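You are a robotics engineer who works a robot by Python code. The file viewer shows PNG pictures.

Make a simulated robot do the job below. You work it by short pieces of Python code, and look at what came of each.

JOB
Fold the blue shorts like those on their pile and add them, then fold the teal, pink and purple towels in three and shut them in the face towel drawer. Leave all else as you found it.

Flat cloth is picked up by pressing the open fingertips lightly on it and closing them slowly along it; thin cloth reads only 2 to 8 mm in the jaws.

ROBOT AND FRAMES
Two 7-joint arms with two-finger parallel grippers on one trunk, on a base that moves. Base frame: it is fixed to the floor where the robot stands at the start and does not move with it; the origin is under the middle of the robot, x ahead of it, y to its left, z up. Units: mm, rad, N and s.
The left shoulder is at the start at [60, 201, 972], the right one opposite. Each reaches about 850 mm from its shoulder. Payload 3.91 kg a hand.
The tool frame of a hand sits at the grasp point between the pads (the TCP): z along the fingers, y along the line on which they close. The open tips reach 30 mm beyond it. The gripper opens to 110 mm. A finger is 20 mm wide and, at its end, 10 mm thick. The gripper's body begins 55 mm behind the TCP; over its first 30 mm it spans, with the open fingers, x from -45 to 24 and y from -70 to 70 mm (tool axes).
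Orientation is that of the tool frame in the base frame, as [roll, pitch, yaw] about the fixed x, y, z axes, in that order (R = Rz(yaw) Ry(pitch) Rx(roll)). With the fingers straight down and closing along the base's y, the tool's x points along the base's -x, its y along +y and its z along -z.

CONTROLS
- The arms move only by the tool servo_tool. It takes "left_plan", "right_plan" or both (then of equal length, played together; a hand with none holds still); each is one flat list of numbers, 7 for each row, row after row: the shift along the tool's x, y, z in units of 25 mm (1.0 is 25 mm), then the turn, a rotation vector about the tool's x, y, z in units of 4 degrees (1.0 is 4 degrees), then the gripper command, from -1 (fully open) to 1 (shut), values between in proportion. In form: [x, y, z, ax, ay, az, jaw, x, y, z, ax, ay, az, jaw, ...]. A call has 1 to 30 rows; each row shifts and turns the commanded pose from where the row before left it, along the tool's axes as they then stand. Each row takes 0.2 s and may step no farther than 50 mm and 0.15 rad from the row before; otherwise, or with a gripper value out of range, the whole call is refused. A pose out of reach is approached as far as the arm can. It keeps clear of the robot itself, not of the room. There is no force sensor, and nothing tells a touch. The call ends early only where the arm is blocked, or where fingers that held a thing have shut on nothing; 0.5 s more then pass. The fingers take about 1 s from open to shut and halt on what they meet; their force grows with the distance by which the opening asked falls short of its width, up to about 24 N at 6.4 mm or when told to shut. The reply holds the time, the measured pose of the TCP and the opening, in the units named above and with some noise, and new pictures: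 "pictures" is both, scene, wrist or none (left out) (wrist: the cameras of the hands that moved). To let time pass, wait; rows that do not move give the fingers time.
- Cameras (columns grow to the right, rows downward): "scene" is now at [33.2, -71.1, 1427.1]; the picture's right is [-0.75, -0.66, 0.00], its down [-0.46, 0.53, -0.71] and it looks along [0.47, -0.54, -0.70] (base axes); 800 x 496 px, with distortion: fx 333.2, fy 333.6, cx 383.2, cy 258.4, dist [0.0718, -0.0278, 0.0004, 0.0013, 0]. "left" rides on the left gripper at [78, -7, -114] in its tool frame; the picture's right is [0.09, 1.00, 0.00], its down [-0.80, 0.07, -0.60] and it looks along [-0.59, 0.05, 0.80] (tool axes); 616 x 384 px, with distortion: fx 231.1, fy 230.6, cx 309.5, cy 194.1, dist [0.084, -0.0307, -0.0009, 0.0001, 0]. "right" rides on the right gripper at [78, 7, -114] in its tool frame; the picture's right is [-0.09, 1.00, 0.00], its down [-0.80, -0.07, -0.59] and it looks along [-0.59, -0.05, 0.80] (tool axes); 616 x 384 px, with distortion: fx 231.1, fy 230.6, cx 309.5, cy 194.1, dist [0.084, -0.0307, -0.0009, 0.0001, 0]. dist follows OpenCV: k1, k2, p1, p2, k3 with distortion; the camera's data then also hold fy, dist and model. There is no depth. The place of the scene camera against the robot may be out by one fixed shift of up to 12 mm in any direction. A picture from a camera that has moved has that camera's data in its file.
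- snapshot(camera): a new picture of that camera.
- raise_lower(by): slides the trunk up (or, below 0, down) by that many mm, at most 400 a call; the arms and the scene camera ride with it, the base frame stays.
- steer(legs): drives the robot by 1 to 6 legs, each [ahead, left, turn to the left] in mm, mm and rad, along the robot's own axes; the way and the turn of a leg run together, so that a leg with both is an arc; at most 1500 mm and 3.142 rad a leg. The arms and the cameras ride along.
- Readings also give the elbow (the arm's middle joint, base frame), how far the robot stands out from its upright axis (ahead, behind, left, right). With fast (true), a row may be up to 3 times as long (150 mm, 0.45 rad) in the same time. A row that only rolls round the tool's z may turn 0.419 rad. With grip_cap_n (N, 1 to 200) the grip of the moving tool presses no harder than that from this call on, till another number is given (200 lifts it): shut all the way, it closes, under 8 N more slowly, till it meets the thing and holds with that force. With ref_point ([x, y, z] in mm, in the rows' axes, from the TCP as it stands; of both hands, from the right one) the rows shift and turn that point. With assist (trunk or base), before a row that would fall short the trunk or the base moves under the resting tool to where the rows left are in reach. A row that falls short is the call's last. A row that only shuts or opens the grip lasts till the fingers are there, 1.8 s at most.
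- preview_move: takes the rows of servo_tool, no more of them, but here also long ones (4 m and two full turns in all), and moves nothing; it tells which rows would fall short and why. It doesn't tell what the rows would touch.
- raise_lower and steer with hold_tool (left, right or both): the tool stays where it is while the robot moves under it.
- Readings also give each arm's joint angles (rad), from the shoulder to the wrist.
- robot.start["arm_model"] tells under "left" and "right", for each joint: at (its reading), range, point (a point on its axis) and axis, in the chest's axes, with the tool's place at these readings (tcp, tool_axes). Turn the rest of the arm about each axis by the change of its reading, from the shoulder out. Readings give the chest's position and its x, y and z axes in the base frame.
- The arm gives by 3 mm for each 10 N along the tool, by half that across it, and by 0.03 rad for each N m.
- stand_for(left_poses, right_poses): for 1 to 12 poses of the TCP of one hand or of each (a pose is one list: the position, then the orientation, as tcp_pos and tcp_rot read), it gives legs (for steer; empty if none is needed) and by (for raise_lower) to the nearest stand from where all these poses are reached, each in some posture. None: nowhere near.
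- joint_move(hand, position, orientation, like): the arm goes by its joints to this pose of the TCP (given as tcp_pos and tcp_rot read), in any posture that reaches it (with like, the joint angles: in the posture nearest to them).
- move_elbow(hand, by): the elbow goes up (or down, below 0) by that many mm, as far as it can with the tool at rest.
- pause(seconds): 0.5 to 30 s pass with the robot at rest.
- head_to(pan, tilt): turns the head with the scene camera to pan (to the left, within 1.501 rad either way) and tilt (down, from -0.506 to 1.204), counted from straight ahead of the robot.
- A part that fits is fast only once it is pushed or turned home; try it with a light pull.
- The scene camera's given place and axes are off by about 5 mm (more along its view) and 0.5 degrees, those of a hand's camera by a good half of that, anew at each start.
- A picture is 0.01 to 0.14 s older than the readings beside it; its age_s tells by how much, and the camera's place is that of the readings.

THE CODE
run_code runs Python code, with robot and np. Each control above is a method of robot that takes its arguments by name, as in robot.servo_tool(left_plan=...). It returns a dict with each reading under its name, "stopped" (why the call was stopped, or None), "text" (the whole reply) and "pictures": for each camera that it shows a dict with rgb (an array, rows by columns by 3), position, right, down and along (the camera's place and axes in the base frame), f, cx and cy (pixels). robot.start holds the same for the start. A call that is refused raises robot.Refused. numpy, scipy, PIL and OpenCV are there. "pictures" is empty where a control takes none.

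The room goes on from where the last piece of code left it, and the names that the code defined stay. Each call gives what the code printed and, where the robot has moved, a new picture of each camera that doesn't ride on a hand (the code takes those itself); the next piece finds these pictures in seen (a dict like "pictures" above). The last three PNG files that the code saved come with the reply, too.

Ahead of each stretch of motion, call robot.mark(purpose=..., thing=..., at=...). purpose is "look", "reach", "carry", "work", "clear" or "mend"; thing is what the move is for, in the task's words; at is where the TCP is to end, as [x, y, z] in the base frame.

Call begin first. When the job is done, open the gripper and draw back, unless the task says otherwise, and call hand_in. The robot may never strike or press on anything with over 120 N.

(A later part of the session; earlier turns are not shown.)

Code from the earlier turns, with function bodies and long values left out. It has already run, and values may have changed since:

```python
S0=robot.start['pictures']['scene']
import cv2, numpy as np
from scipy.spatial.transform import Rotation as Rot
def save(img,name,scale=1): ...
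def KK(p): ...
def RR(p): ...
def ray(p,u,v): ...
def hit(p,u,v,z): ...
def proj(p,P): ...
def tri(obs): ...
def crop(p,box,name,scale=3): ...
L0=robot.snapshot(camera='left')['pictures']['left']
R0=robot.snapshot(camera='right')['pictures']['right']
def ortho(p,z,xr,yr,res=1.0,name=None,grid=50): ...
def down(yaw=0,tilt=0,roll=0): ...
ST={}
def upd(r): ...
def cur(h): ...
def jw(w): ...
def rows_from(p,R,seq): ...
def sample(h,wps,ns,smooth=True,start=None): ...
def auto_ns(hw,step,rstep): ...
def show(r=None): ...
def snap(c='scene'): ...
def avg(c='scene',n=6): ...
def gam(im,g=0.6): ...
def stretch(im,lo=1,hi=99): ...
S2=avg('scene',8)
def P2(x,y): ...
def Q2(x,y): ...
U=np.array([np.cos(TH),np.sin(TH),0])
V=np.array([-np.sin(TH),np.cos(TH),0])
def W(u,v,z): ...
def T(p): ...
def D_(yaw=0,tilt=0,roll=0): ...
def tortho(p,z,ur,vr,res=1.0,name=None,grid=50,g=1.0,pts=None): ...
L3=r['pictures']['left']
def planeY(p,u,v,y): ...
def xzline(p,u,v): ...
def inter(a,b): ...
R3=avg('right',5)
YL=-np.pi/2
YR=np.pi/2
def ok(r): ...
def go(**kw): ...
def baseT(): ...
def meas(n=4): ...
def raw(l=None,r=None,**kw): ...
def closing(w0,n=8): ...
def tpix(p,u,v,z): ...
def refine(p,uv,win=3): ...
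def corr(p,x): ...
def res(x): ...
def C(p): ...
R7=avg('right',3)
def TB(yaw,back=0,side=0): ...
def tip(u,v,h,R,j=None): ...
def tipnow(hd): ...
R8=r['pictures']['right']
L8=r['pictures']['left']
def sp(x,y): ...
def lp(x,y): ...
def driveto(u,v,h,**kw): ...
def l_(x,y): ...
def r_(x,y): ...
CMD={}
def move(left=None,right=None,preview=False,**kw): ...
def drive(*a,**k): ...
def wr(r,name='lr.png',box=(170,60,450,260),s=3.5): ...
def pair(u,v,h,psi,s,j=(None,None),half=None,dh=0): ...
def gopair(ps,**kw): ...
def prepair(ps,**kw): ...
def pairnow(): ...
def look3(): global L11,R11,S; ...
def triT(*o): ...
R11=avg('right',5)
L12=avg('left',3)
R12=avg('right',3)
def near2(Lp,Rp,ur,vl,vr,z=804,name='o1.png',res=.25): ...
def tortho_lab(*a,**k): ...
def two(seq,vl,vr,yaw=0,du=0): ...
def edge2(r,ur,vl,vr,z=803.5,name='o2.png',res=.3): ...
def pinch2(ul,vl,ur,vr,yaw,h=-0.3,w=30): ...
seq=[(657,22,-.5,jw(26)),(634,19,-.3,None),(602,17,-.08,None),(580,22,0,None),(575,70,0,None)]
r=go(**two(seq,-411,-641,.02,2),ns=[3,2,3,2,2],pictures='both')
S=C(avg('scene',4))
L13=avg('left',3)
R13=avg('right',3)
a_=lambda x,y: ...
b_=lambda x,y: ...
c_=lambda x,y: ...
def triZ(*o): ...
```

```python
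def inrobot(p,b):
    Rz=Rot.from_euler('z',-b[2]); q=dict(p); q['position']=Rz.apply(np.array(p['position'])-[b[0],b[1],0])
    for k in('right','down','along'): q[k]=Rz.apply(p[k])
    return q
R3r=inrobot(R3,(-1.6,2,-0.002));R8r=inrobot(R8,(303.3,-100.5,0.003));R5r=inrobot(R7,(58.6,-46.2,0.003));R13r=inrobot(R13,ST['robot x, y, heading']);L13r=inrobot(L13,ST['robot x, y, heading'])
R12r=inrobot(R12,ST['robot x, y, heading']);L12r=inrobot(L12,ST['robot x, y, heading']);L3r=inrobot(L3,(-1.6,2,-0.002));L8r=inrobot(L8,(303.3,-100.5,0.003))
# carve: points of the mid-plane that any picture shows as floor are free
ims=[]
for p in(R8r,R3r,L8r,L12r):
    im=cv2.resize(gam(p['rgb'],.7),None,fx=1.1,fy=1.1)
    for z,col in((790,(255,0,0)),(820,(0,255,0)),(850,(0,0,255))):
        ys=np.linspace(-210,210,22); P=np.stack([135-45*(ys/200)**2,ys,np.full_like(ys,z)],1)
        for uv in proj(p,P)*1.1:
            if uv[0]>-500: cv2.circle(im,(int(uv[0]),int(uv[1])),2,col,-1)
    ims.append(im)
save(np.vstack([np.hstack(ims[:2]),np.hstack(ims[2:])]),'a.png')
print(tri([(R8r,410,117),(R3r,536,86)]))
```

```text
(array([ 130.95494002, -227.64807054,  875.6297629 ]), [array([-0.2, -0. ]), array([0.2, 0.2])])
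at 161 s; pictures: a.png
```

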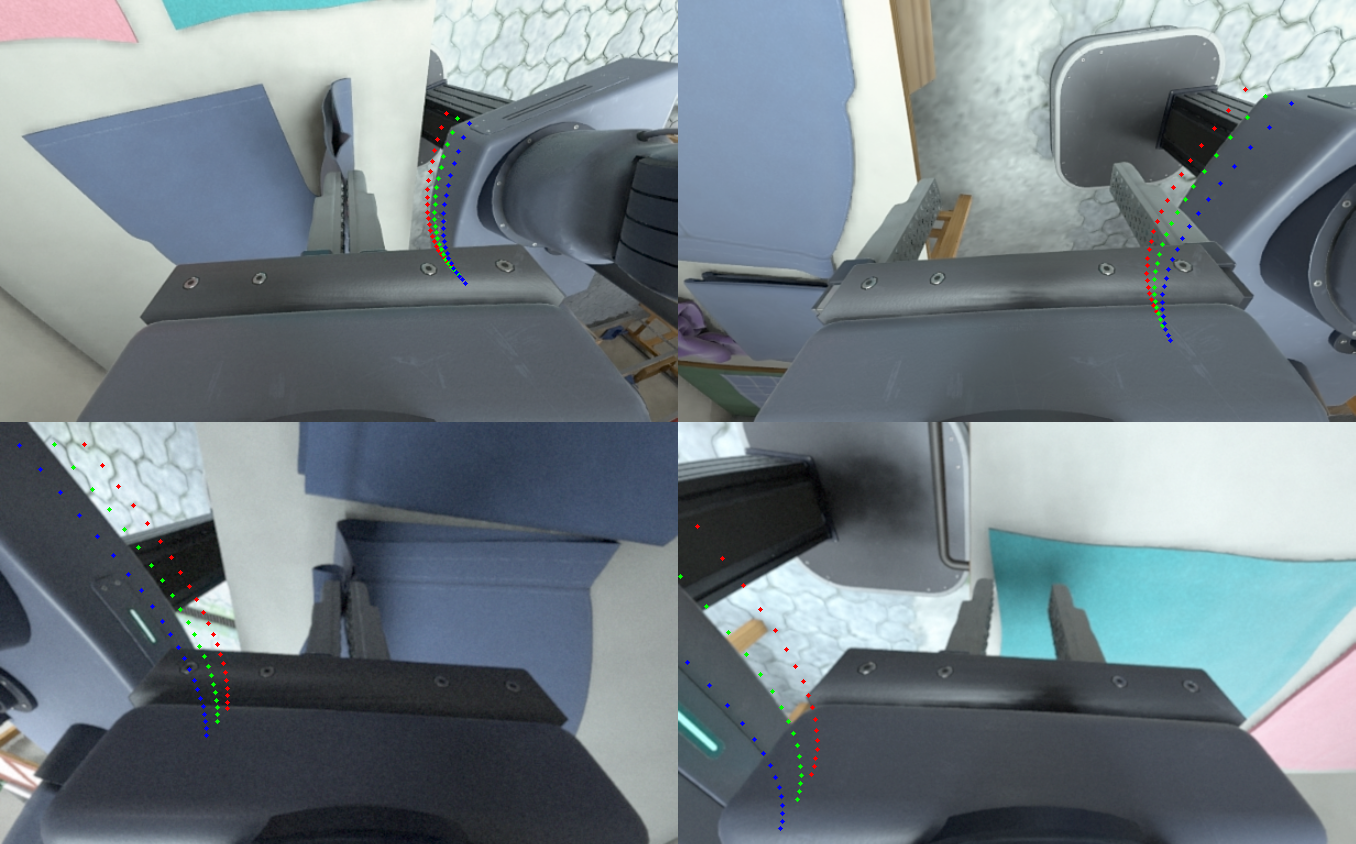

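```python
a=tortho(R11,0,(-1300,700),(-1300,700),3,grid=200);b=tortho(C(S0),0,(-1300,700),(-1300,700),3,grid=200);c=tortho(R13,0,(-1300,700),(-1300,700),3,grid=200);d=tortho(R7,0,(-1300,700),(-1300,700),3,grid=200)
save(np.vstack([np.hstack([a,b]),np.hstack([c,d])]),'a.png')
```

```text
at 161 s; pictures: a.png
```

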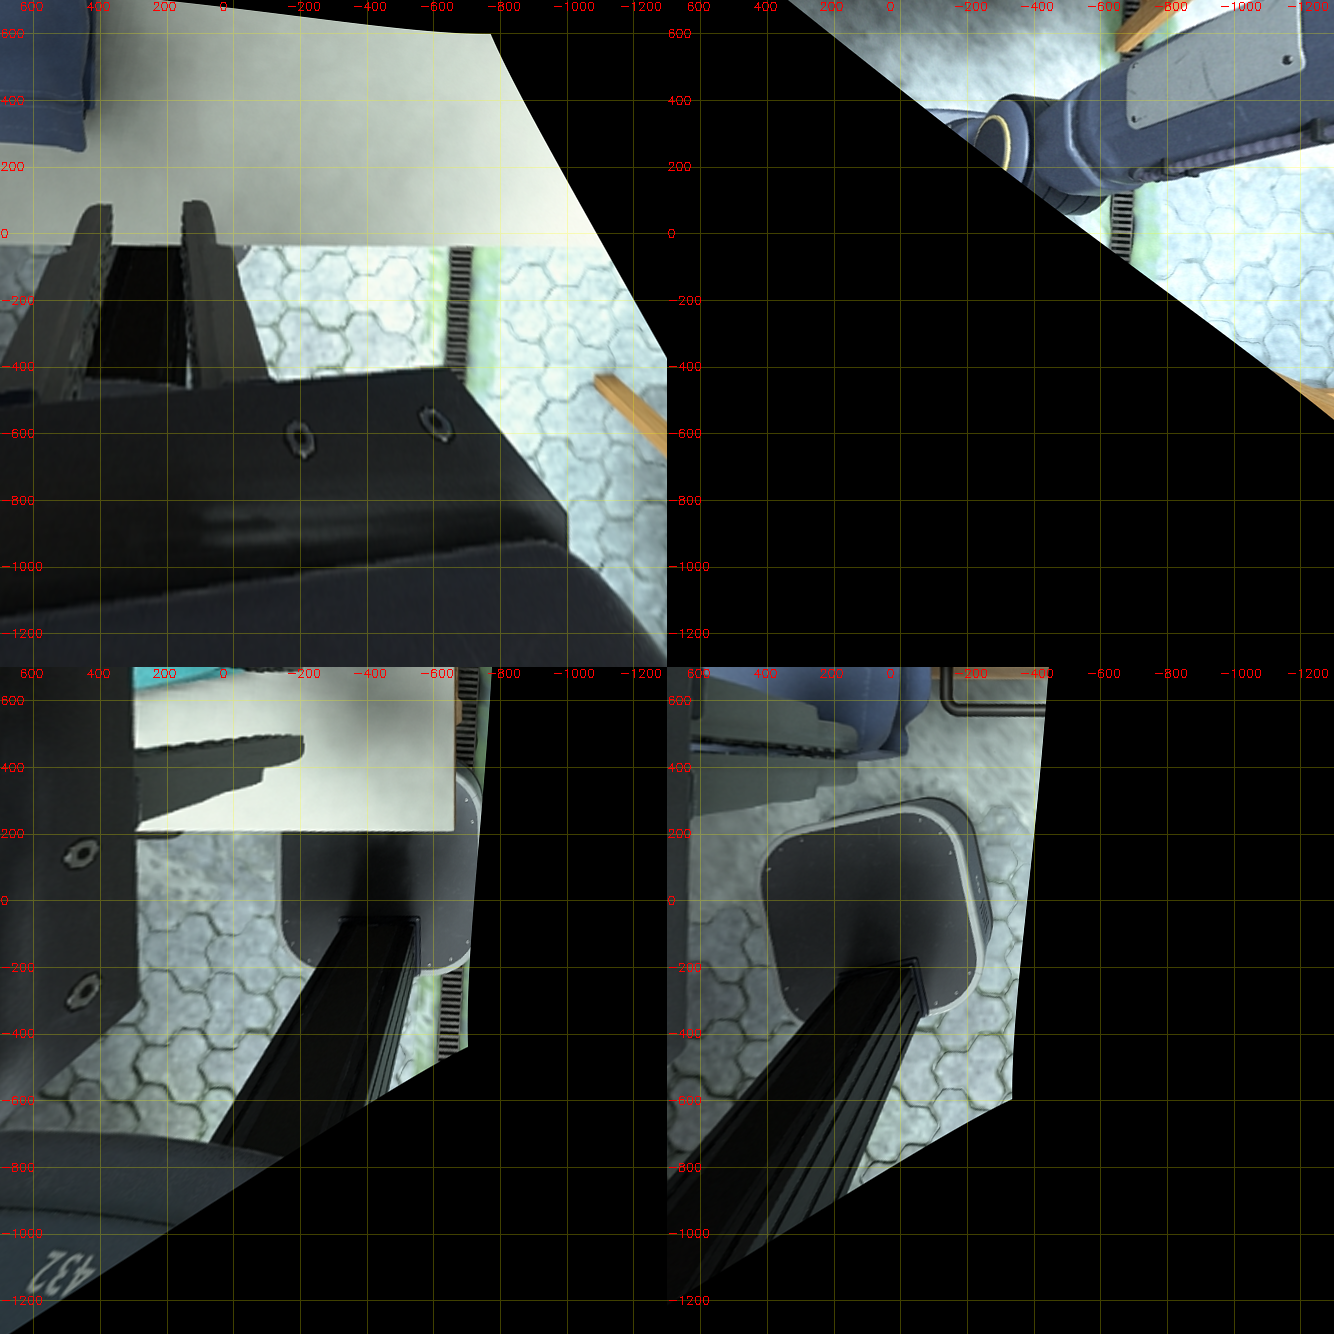

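```python
robot.mark(purpose="reach", thing="face towel drawer's handle", at=list(map(float,W(456,-376,705))))
r=driveto(-195,-515,0.0)
RH=TB(YL,-0.75); zt=RH.apply([0,0,1]); BAR=W(463,-376,698)
r=go(left=[(BAR-125*zt+[0,0,25],RH,jw(28)),(BAR-62*zt,RH,jw(28))],pictures='both'); show()
L14=avg('left',3); im=gam(L14['rgb'],.7).copy()
for v in np.linspace(-320,-432,8):
    uv=proj(L14,W(463,v,698))[0]; cv2.circle(im,(int(round(uv[0])),int(round(uv[1]))),1,(255,0,0),-1)
save(im,'l.png',2.2)
```

```text
base(T) [-1.93792e+02 -5.13310e+02 -3.00000e-03] L [ 169.3 -414.3   68. ] R [ 171.  -644.7   69. ]
preview 10 : every row is in reach
left at [ 334.5 -451.5  745.8] err [-1.8  1.6  2.4] rerr 0.005 w 26.4
left [ 334.5 -451.5  745.8] rot [2.389 0.    1.372] w 26.4 elb [89.0, -450.0, 1189.0] q [-0.396, 1.464, -0.585, 1.548, 0.026, -0.454, -1.216]
right [  35.9 -665.5  900.6] rot [-3.142e+00 -2.000e-03 -1.765e+00] w 25.8 elb [-87.0, -790.0, 1366.0] q [-0.079, 0.667, 0.162, 2.155, -0.883, 0.59, -0.565]
base [-293.5, -463.6, -0.206] trunk [-555.0, 35.0] out [650.0, 290.0, 290.0, 350.0] t 166.4
at 166 s; pictures: scene, l.png
```

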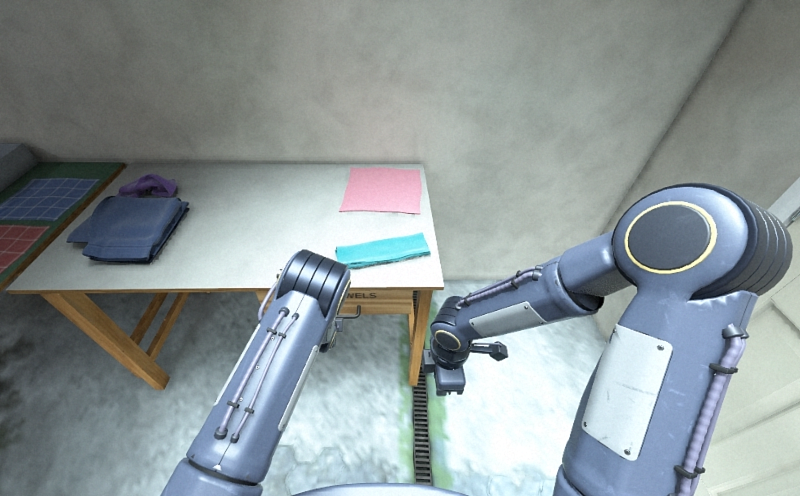

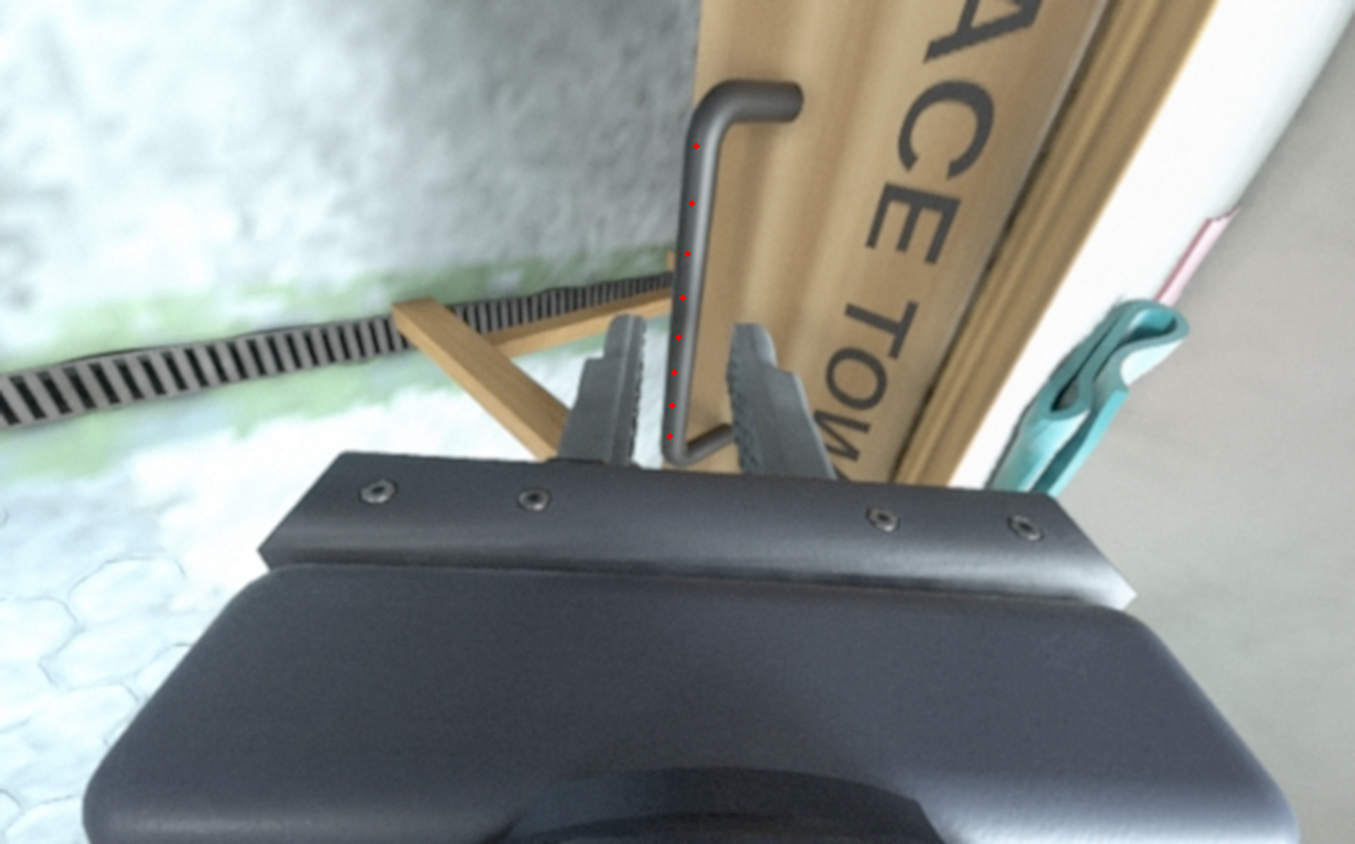

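```python
CMD.clear()
BAR=W(464,-376,699)
r=go(left=[(BAR-10*zt,RH,jw(28))],ns=[3])
r=raw([[0,0,0,0,0,0,1]],pictures='wrist'); save(gam(r['pictures']['left']['rgb'],.7),'l.png',1.6)
print(ST['left_gripper_width'])
if 5<ST['left_gripper_width']<16:
    robot.mark(purpose="work", thing="face towel drawer, pull open", at=list(map(float,BAR-10*zt-235*U)))
    r=go(left=[(BAR-10*zt-30*U,RH,1),(BAR-10*zt-235*U,RH,1)],ns=[3,10],smooth=False,pictures='both'); show()
    save(gam(r['pictures']['left']['rgb'],.7),'l2.png',1.6)
    S=C(avg('scene',3)); save(np.ascontiguousarray(S['rgb'][230:420,200:480]),'a.png',4.5)
```

```text
preview 3 : every row is in reach
left at [ 372.1 -459.9  705.2] err [ 0.1  0.6 -1.1] rerr 0.005 w 26.4
L [ 456.8 -375.5  705.7] 11.7 R [ 169.4 -644.5  900.6] 25.8 t 168.1
11.7
preview 13 : every row is in reach
left at [ 149.6 -412.6  706.6] err [7.8 0.5 0.3] rerr 0.015 w 11.7
left [ 149.6 -412.6  706.6] rot [2.377 0.003 1.367] w 11.7 elb [63.0, -499.0, 1140.0] q [-0.506, 1.655, -0.494, 2.042, 0.216, -1.066, -1.183]
right [  36.2 -665.2  900.6] rot [-3.142e+00 -2.000e-03 -1.765e+00] w 25.8 elb [-86.9, -789.0, 1366.0] q [-0.08, 0.665, 0.162, 2.157, -0.885, 0.59, -0.564]
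base [-293.4, -463.6, -0.204] trunk [-555.0, 35.0] out [450.0, 290.0, 300.0, 350.0] t 171.1
at 171 s; pictures: scene, l.png, l2.png, a.png
```

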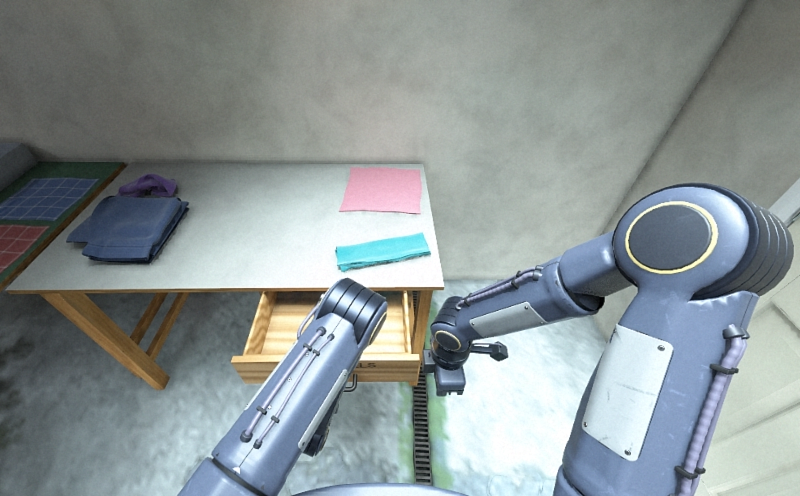

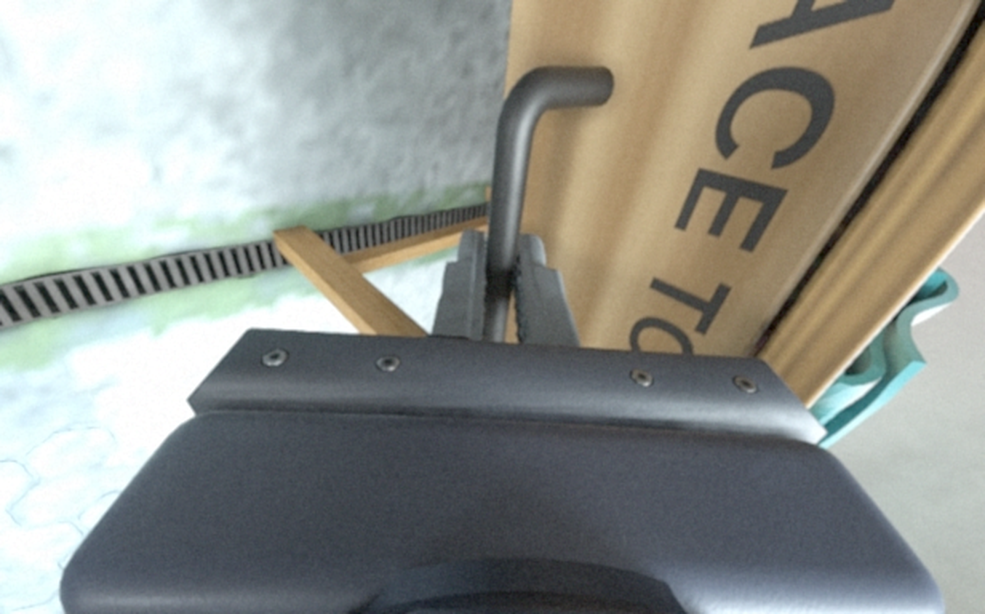

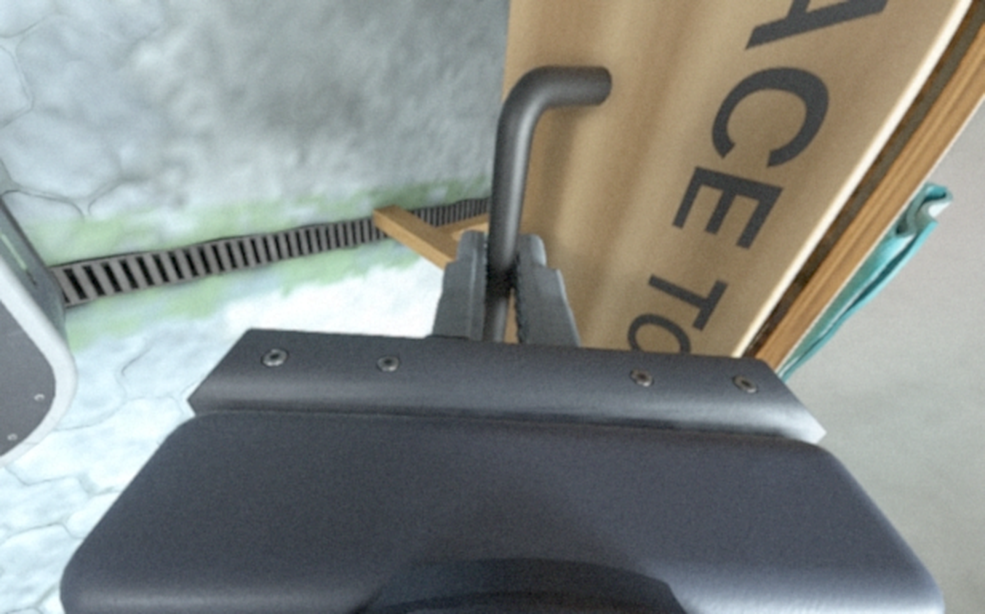

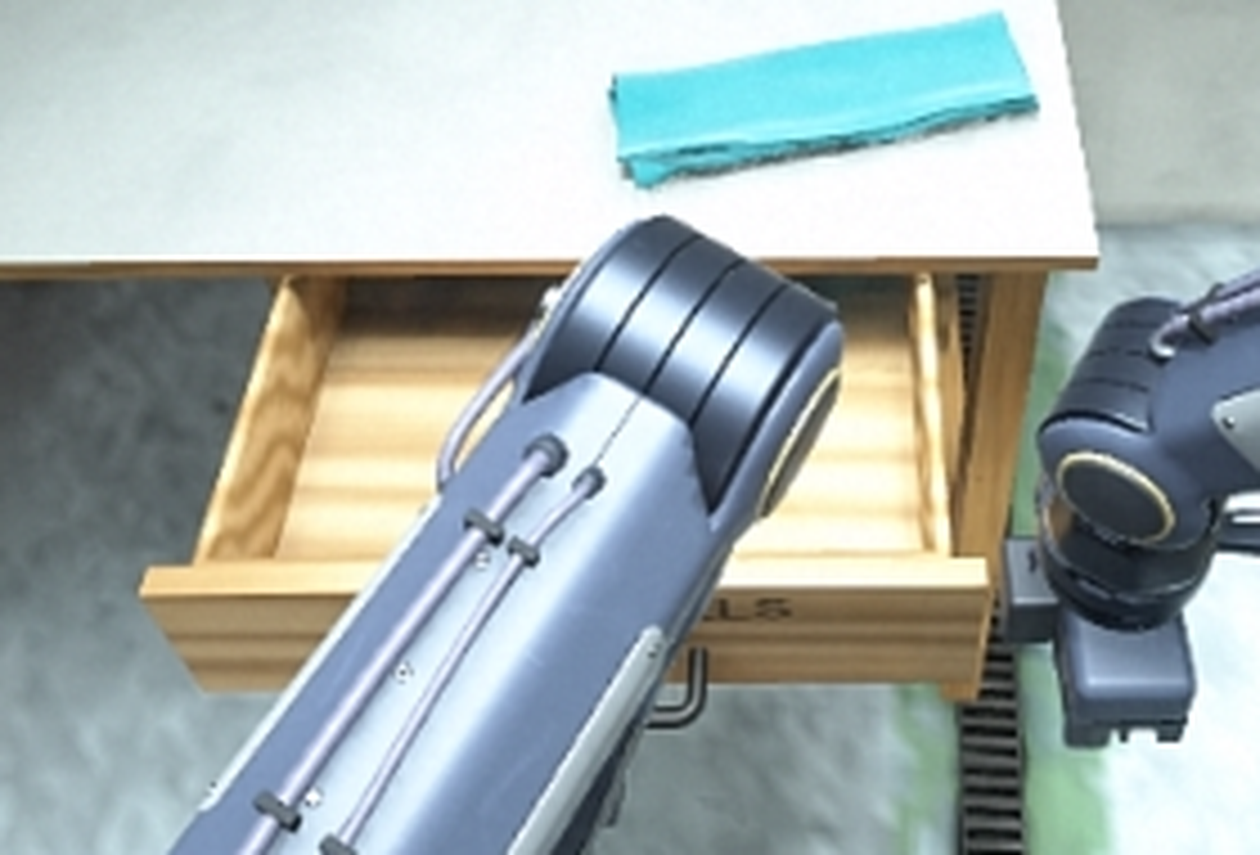

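```python
robot.mark(purpose="clear", thing="face towel drawer's handle", at=list(map(float,W(230,-380,930))))
p0=CMD['left'][0]+8*U
RE=lambda hd,yaw,t: Rot.from_euler('z',yaw)*Rot.from_rotvec(U*t)*D_(0)
Lw=[(p0,RH,1),(p0,RH,jw(30)),(p0-45*zt,RH,jw(40)),(W(190,-385,820),TB(-.9,-.5),jw(50)),tip(240,-390,70,RE('left',0.2,0),jw(50))]
pr,Rr_=cur('right')
Rw=[(pr,Rr_,None),(pr,Rr_,None),(pr,Rr_,None),tip(200,-650,70,TB(.9,0),jw(40)),tip(290,-655,70,RE('right',0.2,0),jw(50))]
r=go(left=Lw,right=Rw,ns=[1,3,2,7,10],pictures='both'); show()
S=C(avg('scene',4));L15=avg('left',3);R15=avg('right',3)
save(np.vstack([gam(L15['rgb'],.8),R15['rgb']]),'lr.png',1.6); save(np.ascontiguousarray(S['rgb'][230:420,200:480]),'a.png',4.5)
```

```text
preview 23 : every row is in reach
left at [ 156.5 -429.4  900.7] err [ 0.1  1.  -0.3] rerr 0.008 w 48.8
right at [ 151.4 -698.3  902.5] err [-0.6  1.7  1.5] rerr 0.004 w 49.0
left [ 156.5 -429.4  900.7] rot [ 3.136 -0.004  3.135] w 48.8 elb [-50.0, -488.0, 1335.0] q [-0.925, 1.11, -1.035, 1.902, 0.843, 0.75, -0.278]
right [ 151.4 -698.3  902.5] rot [ 3.140e+00  3.000e-03 -3.142e+00] w 49.0 elb [-47.0, -758.0, 1345.0] q [-0.187, 0.813, -0.068, 1.721, -0.464, 0.709, 0.302]
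base [-293.5, -463.6, -0.206] trunk [-555.0, 35.0] out [540.0, 290.0, 300.0, 300.0] t 177.4
at 177 s; pictures: scene, lr.png, a.png
```

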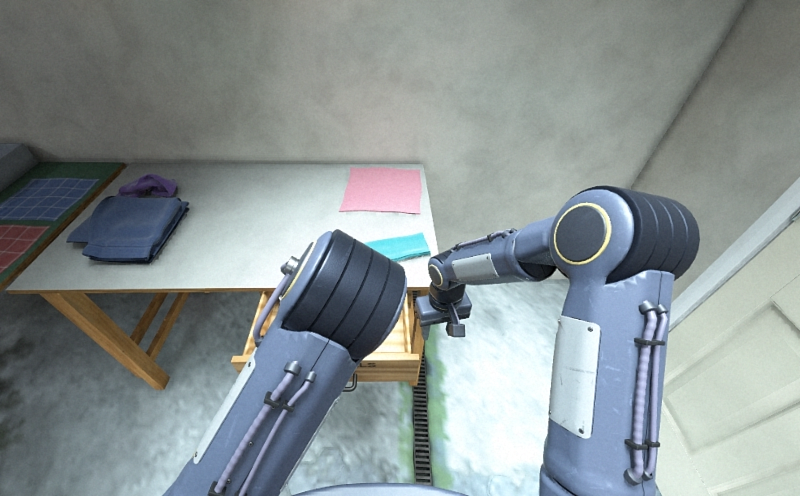

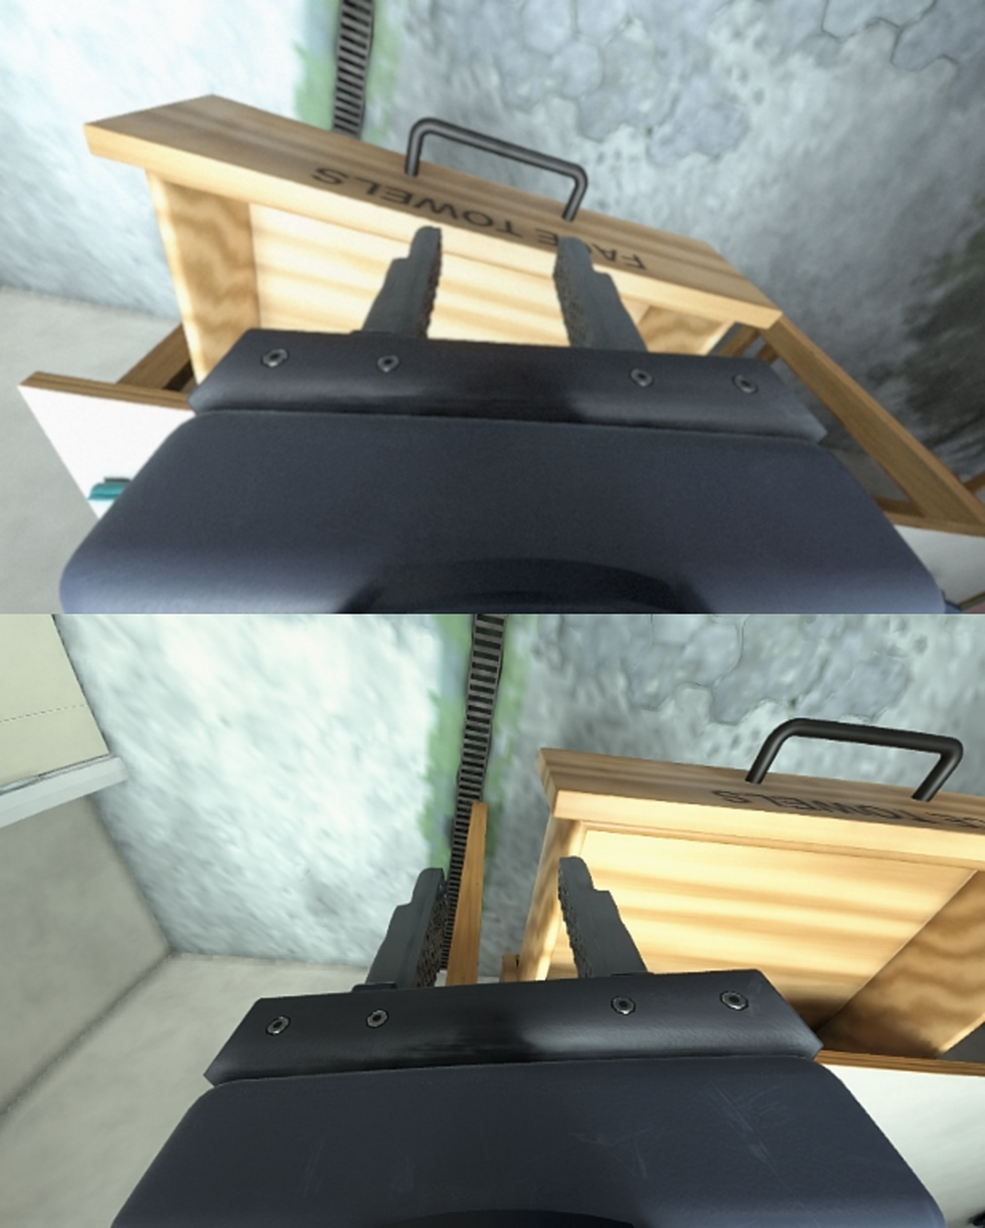

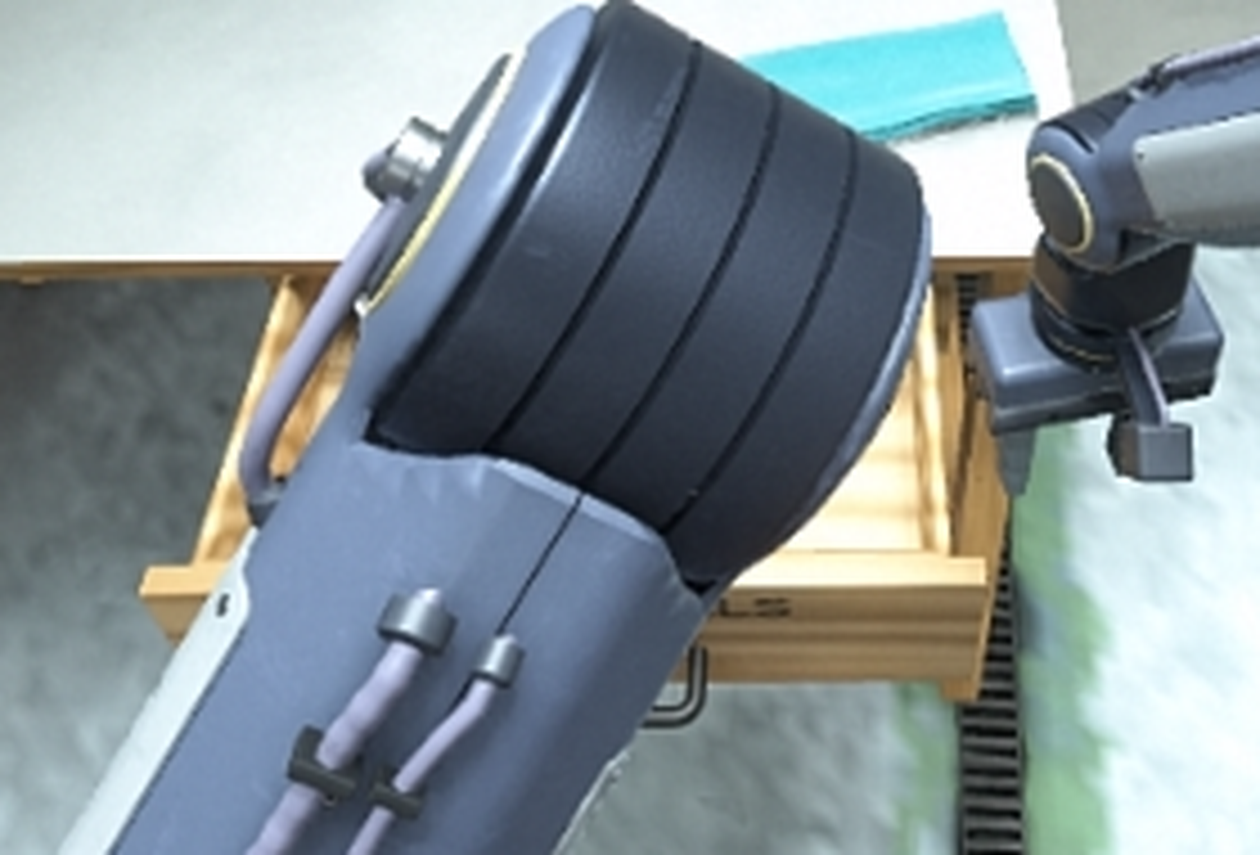

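```python
l_=lambda x,y:(L15,x/1.6-.5,y/1.6-.5); r_=lambda x,y:(R15,x/1.6-.5,(y-614.4)/1.6-.5); s_=lambda x,y:(S,200+x/4.5-.5,230+y/4.5-.5)
def vz(o):
    d=T(ray(*o));p=T(o[0]['position']); return p[[1,2]],d[[1,2]]
print('front top right outer',triZ(l_(84,125),r_(556,788),s_(987,587)))
print('front top right inner',triZ(l_(91,153),r_(555,817),s_(983,558)))
print('front top left outer',triZ(l_(783,314),s_(139,595)))
print('floor/left wall',inter(vz(l_(640,314)),vz(r_(900,950))),inter(vz(s_(300,470)),vz(r_(900,950))))
print('floor/right wall',inter(vz(l_(255,270)),vz(s_(922,470))))
print('left wall top inner',inter(vz(r_(950,1048)),vz(s_(240,455))),inter(vz(r_(950,1048)),vz(l_(710,340))))
print('right wall top inner',inter(vz(l_(180,270)),vz(s_(935,470))),inter(vz(l_(180,270)),vz(r_(560,870))))
print(np.round(T(hit(*r_(975,872),668))),np.round(T(hit(*r_(588,828),668))))
```

```text
front top right outer (array([ 274.7, -615.7,  775.4]), [array([2.5, 2. ]), array([ 1.8, -2.5]), array([ 1. , -0.6])])
front top right inner (array([ 290.1, -613.9,  779.4]), [array([2. , 3.4]), array([ 1.3, -3.8]), array([ 0.7, -0.5])])
front top left outer (array([ 278.9, -136.4,  769.6]), [array([-0.5,  1.8]), array([-0.,  1.])])
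floor/left wall [-192.46592648  691.86173725] [-169.95007345  676.32399144]
floor/right wall [-588.82159218  676.45615112]
left wall top inner [-170.8684897   776.19904795] [-191.27058325  786.16552364]
right wall top inner [-589.29915286  770.0503139 ] [-597.34323993  759.03942788]
[ 347. -159.  668.] [ 340. -557.  668.]
at 177 s; pictures: none, as the robot has not moved
```

```python
robot.mark(purpose="reach", thing="folded teal towel, both ends", at=list(map(float,W(610,-405,835))))
r=driveto(90,-420,0.0)
S=C(avg('scene',4));L15=avg('left',3);R15=avg('right',3)
tortho(S,810,(470,800),(-730,-330),0.4,'o1.png'); show()
```

```text
base(T) [ 8.99160e+01 -4.15504e+02  1.00000e-03] L [ 523.3 -293.9   69.5] R [ 574.1 -558.2   71.1]
left [ 453.4 -393.5  900.5] rot [ 3.138 -0.004  3.14 ] w 48.8 elb [247.0, -452.0, 1335.0] q [-0.923, 1.107, -1.031, 1.904, 0.845, 0.749, -0.281]
right [ 449.7 -662.5  902.1] rot [ 3.140e+00  2.000e-03 -3.138e+00] w 49.0 elb [252.0, -723.0, 1344.0] q [-0.187, 0.813, -0.066, 1.721, -0.464, 0.71, 0.302]
base [4.3, -425.1, -0.202] trunk [-555.0, 35.0] out [540.0, 290.0, 300.0, 300.0] t 179.8
at 180 s; pictures: scene, o1.png
```

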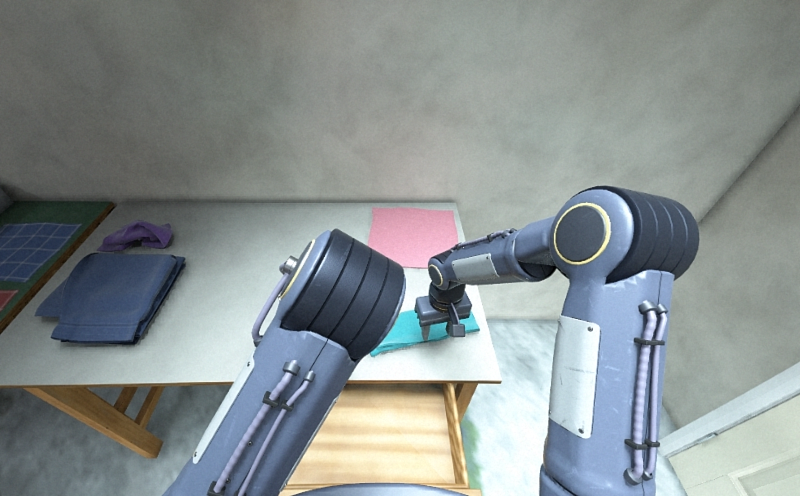

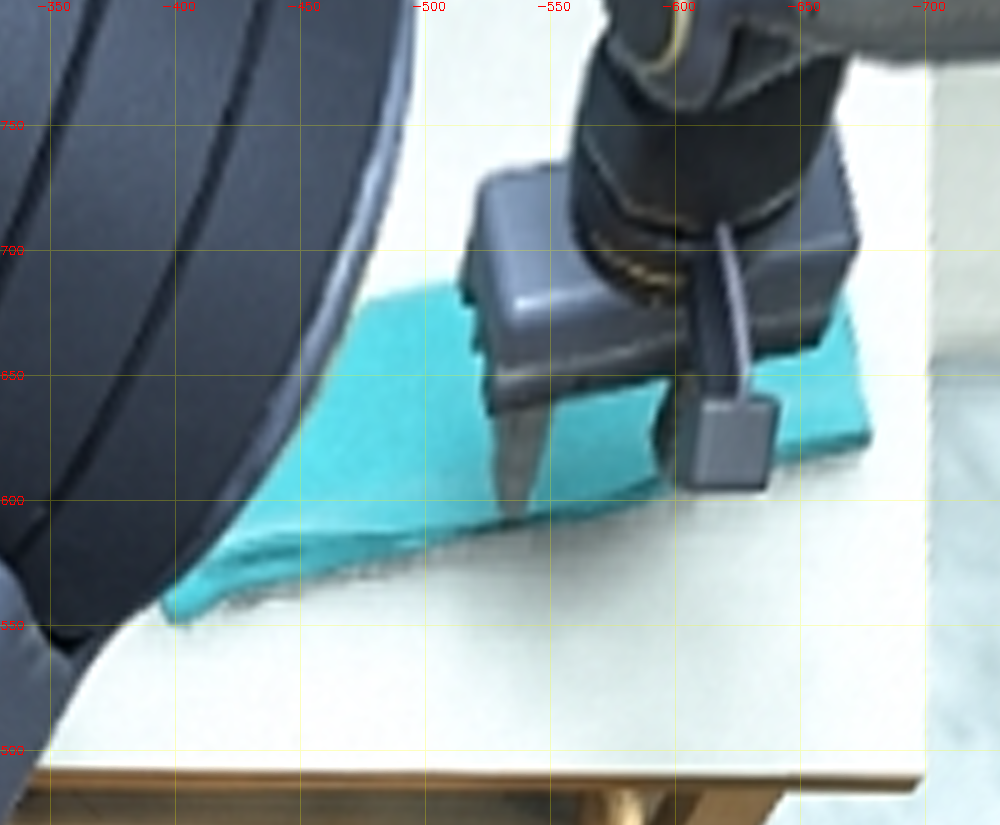

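```python
RL=RE('left',.236,-.11);RRt=RE('right',.236,.11); j=jw(52)
r=go(left=[tip(610,-410,50,RL,j)],right=[tip(668,-651,50,RRt,j)],pictures='wrist')
L16=avg('left',3);R16=avg('right',3)
a=tortho(L16,808,(520,700),(-470,-340),.25,grid=20,g=.9);b=tortho(R16,808,(580,760),(-720,-590),.25,grid=20)
save(np.hstack([a,b]),'o1.png'); wr({'pictures':{'left':L16,'right':R16}},box=(130,0,490,220),s=3); show()
```

```text
preview 5 : every row is in reach
left at [ 514.1 -521.8  881.3] err [-0.6 -0.5  0.5] rerr 0.003 w 51.9
right at [ 522.7 -775.6  880.8] err [-0.4 -0.  -0. ] rerr 0.002 w 51.9
left [ 514.1 -521.8  881.3] rot [-3.033e+00  3.000e-03 -3.109e+00] w 51.9 elb [267.0, -486.0, 1282.0] q [-0.876, 1.299, -0.934, 1.484, 0.904, 0.887, -0.005]
right [ 522.7 -775.6  880.8] rot [ 3.033  0.    -3.107] w 51.9 elb [273.0, -795.0, 1275.0] q [0.143, 0.974, 0.052, 1.271, -0.367, 0.927, -0.12]
base [4.3, -425.1, -0.202] trunk [-555.0, 35.0] out [630.0, 290.0, 300.0, 370.0] t 181.4
at 181 s; pictures: scene, o1.png, lr.png
```

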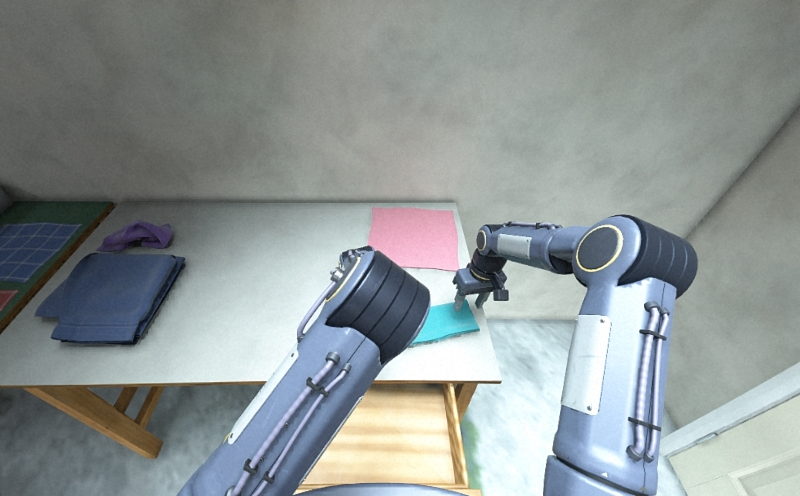

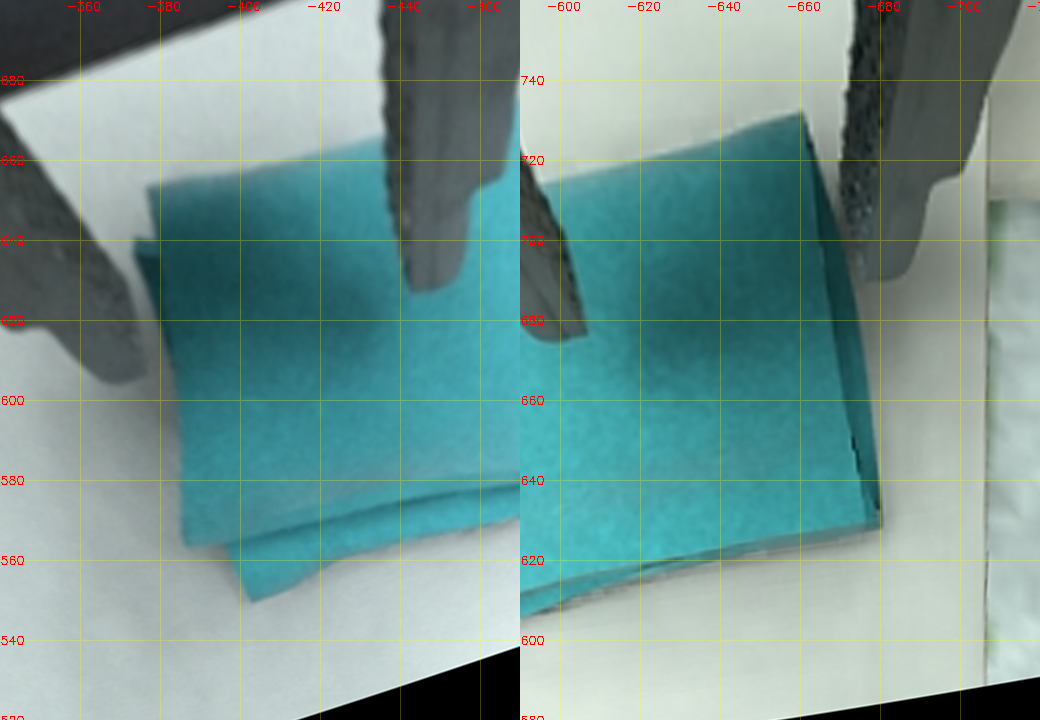

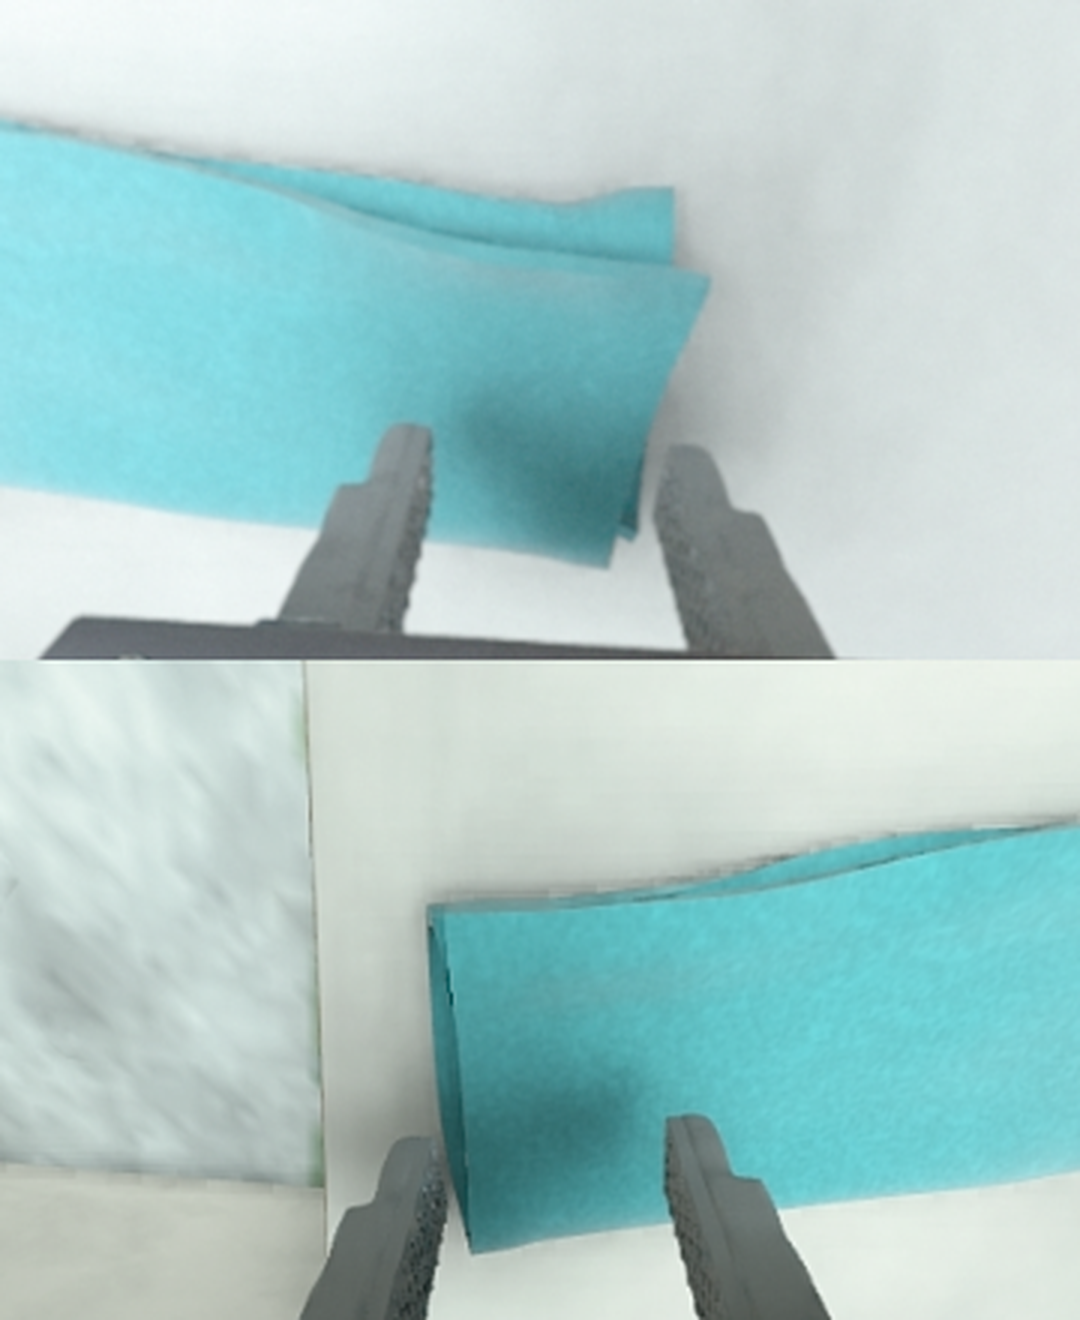

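```python
def endposes(hd,outer,yaw,w0,stack=6.3,press=2.0,ws=None,h0=0):
    sg=1 if hd=='left' else -1
    o=sg*np.array([-np.sin(yaw),np.cos(yaw)])   # outward
    inner=np.array(outer,float)-o*w0
    out=[]
    for w in ws:
        t=np.arcsin(min(stack/(w+10),0.24)); c=inner+o*(w/2)*np.cos(t); h=h0+(w/2+10)*np.sin(t)-press
        out.append(tip(c[0],c[1],h,RE(hd,yaw,-sg*t),jw(w)))
    return out
def up(q,dz): return (q[0]+[0,0,dz],q[1],q[2])
def ends_down(oL,oR,yaw,wL=56,wR=54):
    global EL,ER
    EL=endposes('left',oL,yaw,wL,ws=np.linspace(wL,14,8));ER=endposes('right',oR,yaw,wR,ws=np.linspace(wR,14,8))
    CMD.clear()
    r=go(left=[up(EL[0],12),EL[0]],right=[up(ER[0],12),ER[0]],ns=[3,2],pictures='wrist'); print(tipnow('left'),tipnow('right')); return r
def ends_close():
    l=EL[1:]+[(EL[-1][0],EL[-1][1],1)];rr=ER[1:]+[(ER[-1][0],ER[-1][1],1)]
    return move(left=l,right=rr,ns=[1]*len(l),smooth=False,pictures='both')
r=ends_down((598,-379),(678,-679),.236); wr(r,box=(160,20,460,220),s=3.3)
```

```text
preview 5 : every row is in reach
left at [ 510.8 -516.9  834.9] err [0.7 0.1 2.4] rerr 0.012 w 55.8
right at [ 527.1 -777.8  834.7] err [ 0.7 -0.2  2.2] rerr 0.007 w 53.2
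[ 605.4 -406.4    4.1] [ 672.5 -652.5    3.9]
at 183 s; pictures: scene, lr.png
```

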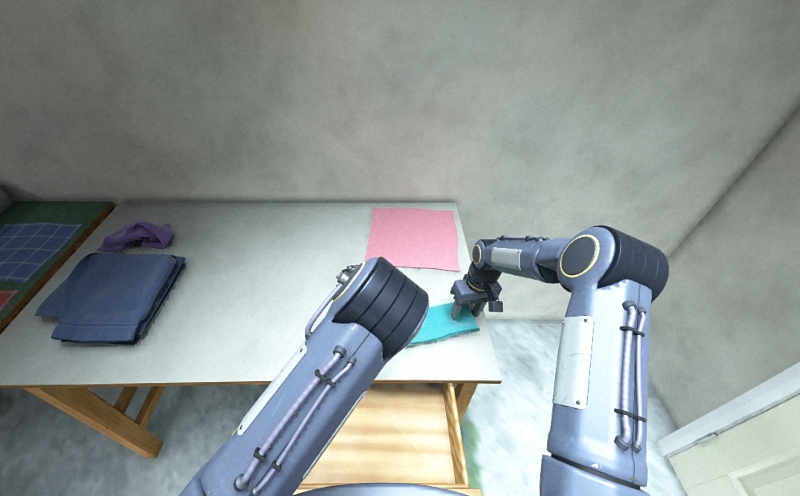

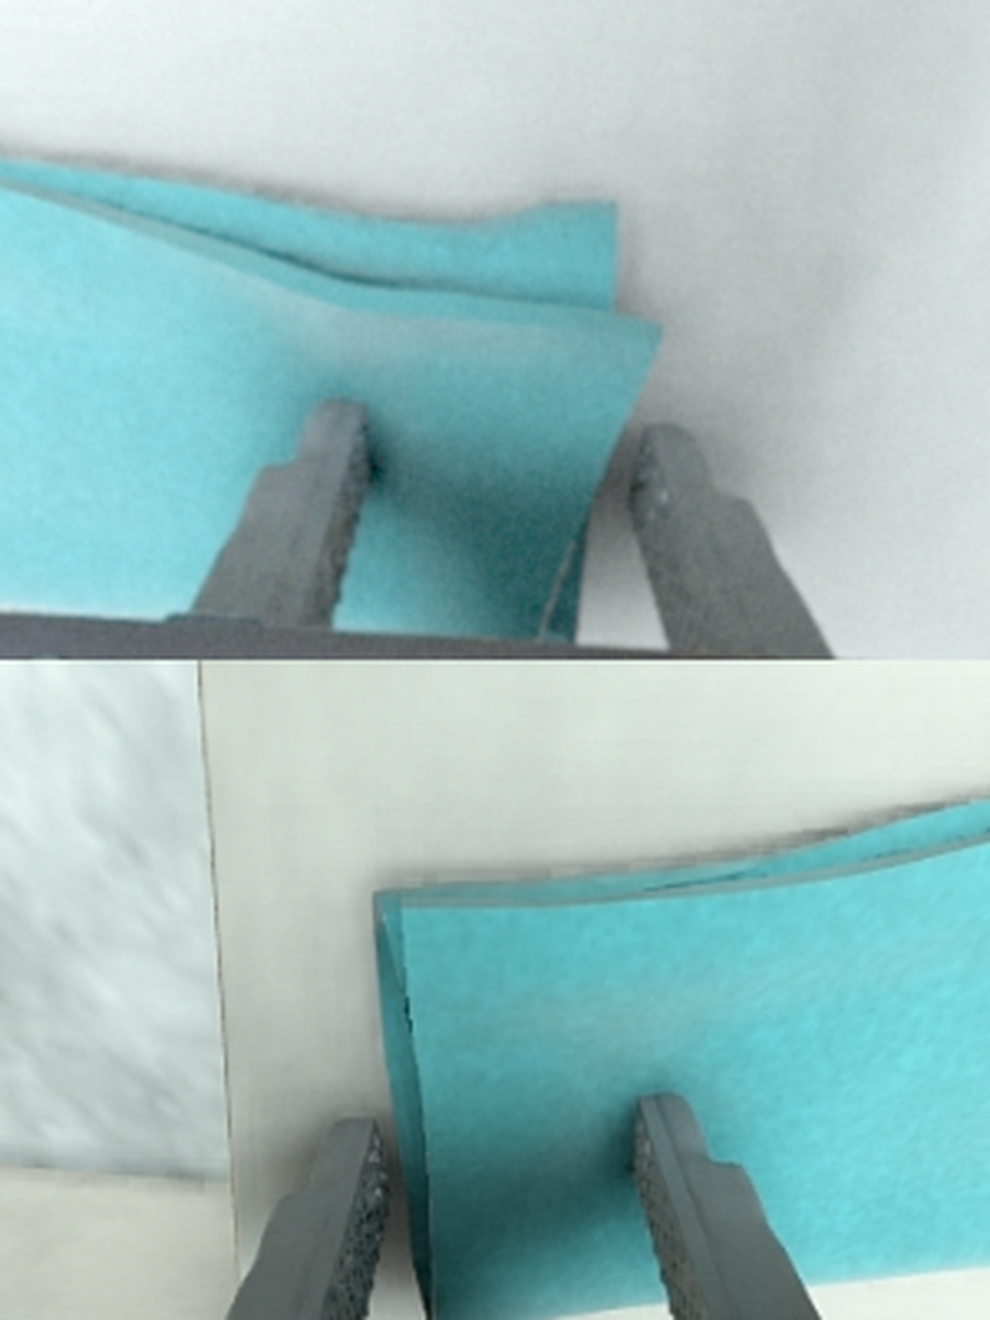

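```python
r=ends_close(); print(tipnow('left'),tipnow('right')); wr(r,box=(160,20,460,220),s=3.3)
```

```text
STOPPED stopped in row 7 (right hand): the held thing left the tool; the commanded pose is now the measured one
t: 185.6
left_tcp_pos: [511.6, -532.5, 836.7]
left_tcp_rot: [-2.896, 0.0, -3.108]
left_gripper_width: 11.9
left_joint angles: [-0.756, 1.307, -0.782, 1.51, 1.049, 0.738, -0.182]
left_elbow: [300.0, -469.0, 1269.0]
right_tcp_pos: [527.1, -763.4, 836.7]
right_tcp_rot: [2.897, 0.005, -3.112]
right_gripper_width: 13.1
right_joint angles: [0.236, 1.087, 0.129, 1.199, -0.297, 0.911, -0.211]
right_elbow: [283.0, -815.0, 1234.0]
left joints allow a turn about the tool's z of: [4.189, -3.316]
right joints allow a turn about the tool's z of: [3.84, -3.142]
trunk travel left (down, up): [-554.0, 36.0]
robot x, y, heading: [4.3, -425.1, -0.202]
stands out: [630.0, 290.0, 300.0, 390.0]
chest position: [7.0, -430.6, 1110.0]
chest axes: [[0.9793, -0.2026, -0.0021], [0.2026, 0.9793, 0.0008], [0.0019, -0.0013, 1.0]]
head pan, tilt: [0.0, 0.801]
stopped in row 7 (right hand): the held thing left the tool; the commanded pose is now the measured one
left at [ 511.6 -532.5  836.7] err [0.9 1.3 4.5] rerr 0.003 w 11.9
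right at [ 527.1 -763.4  836.7] err [ 1.2 -1.6  4.5] rerr 0.006 w 13.1
[ 610.2 -425.5    6.6] [ 668.7 -634.4    6.6]
at 186 s; pictures: scene, lr.png
```

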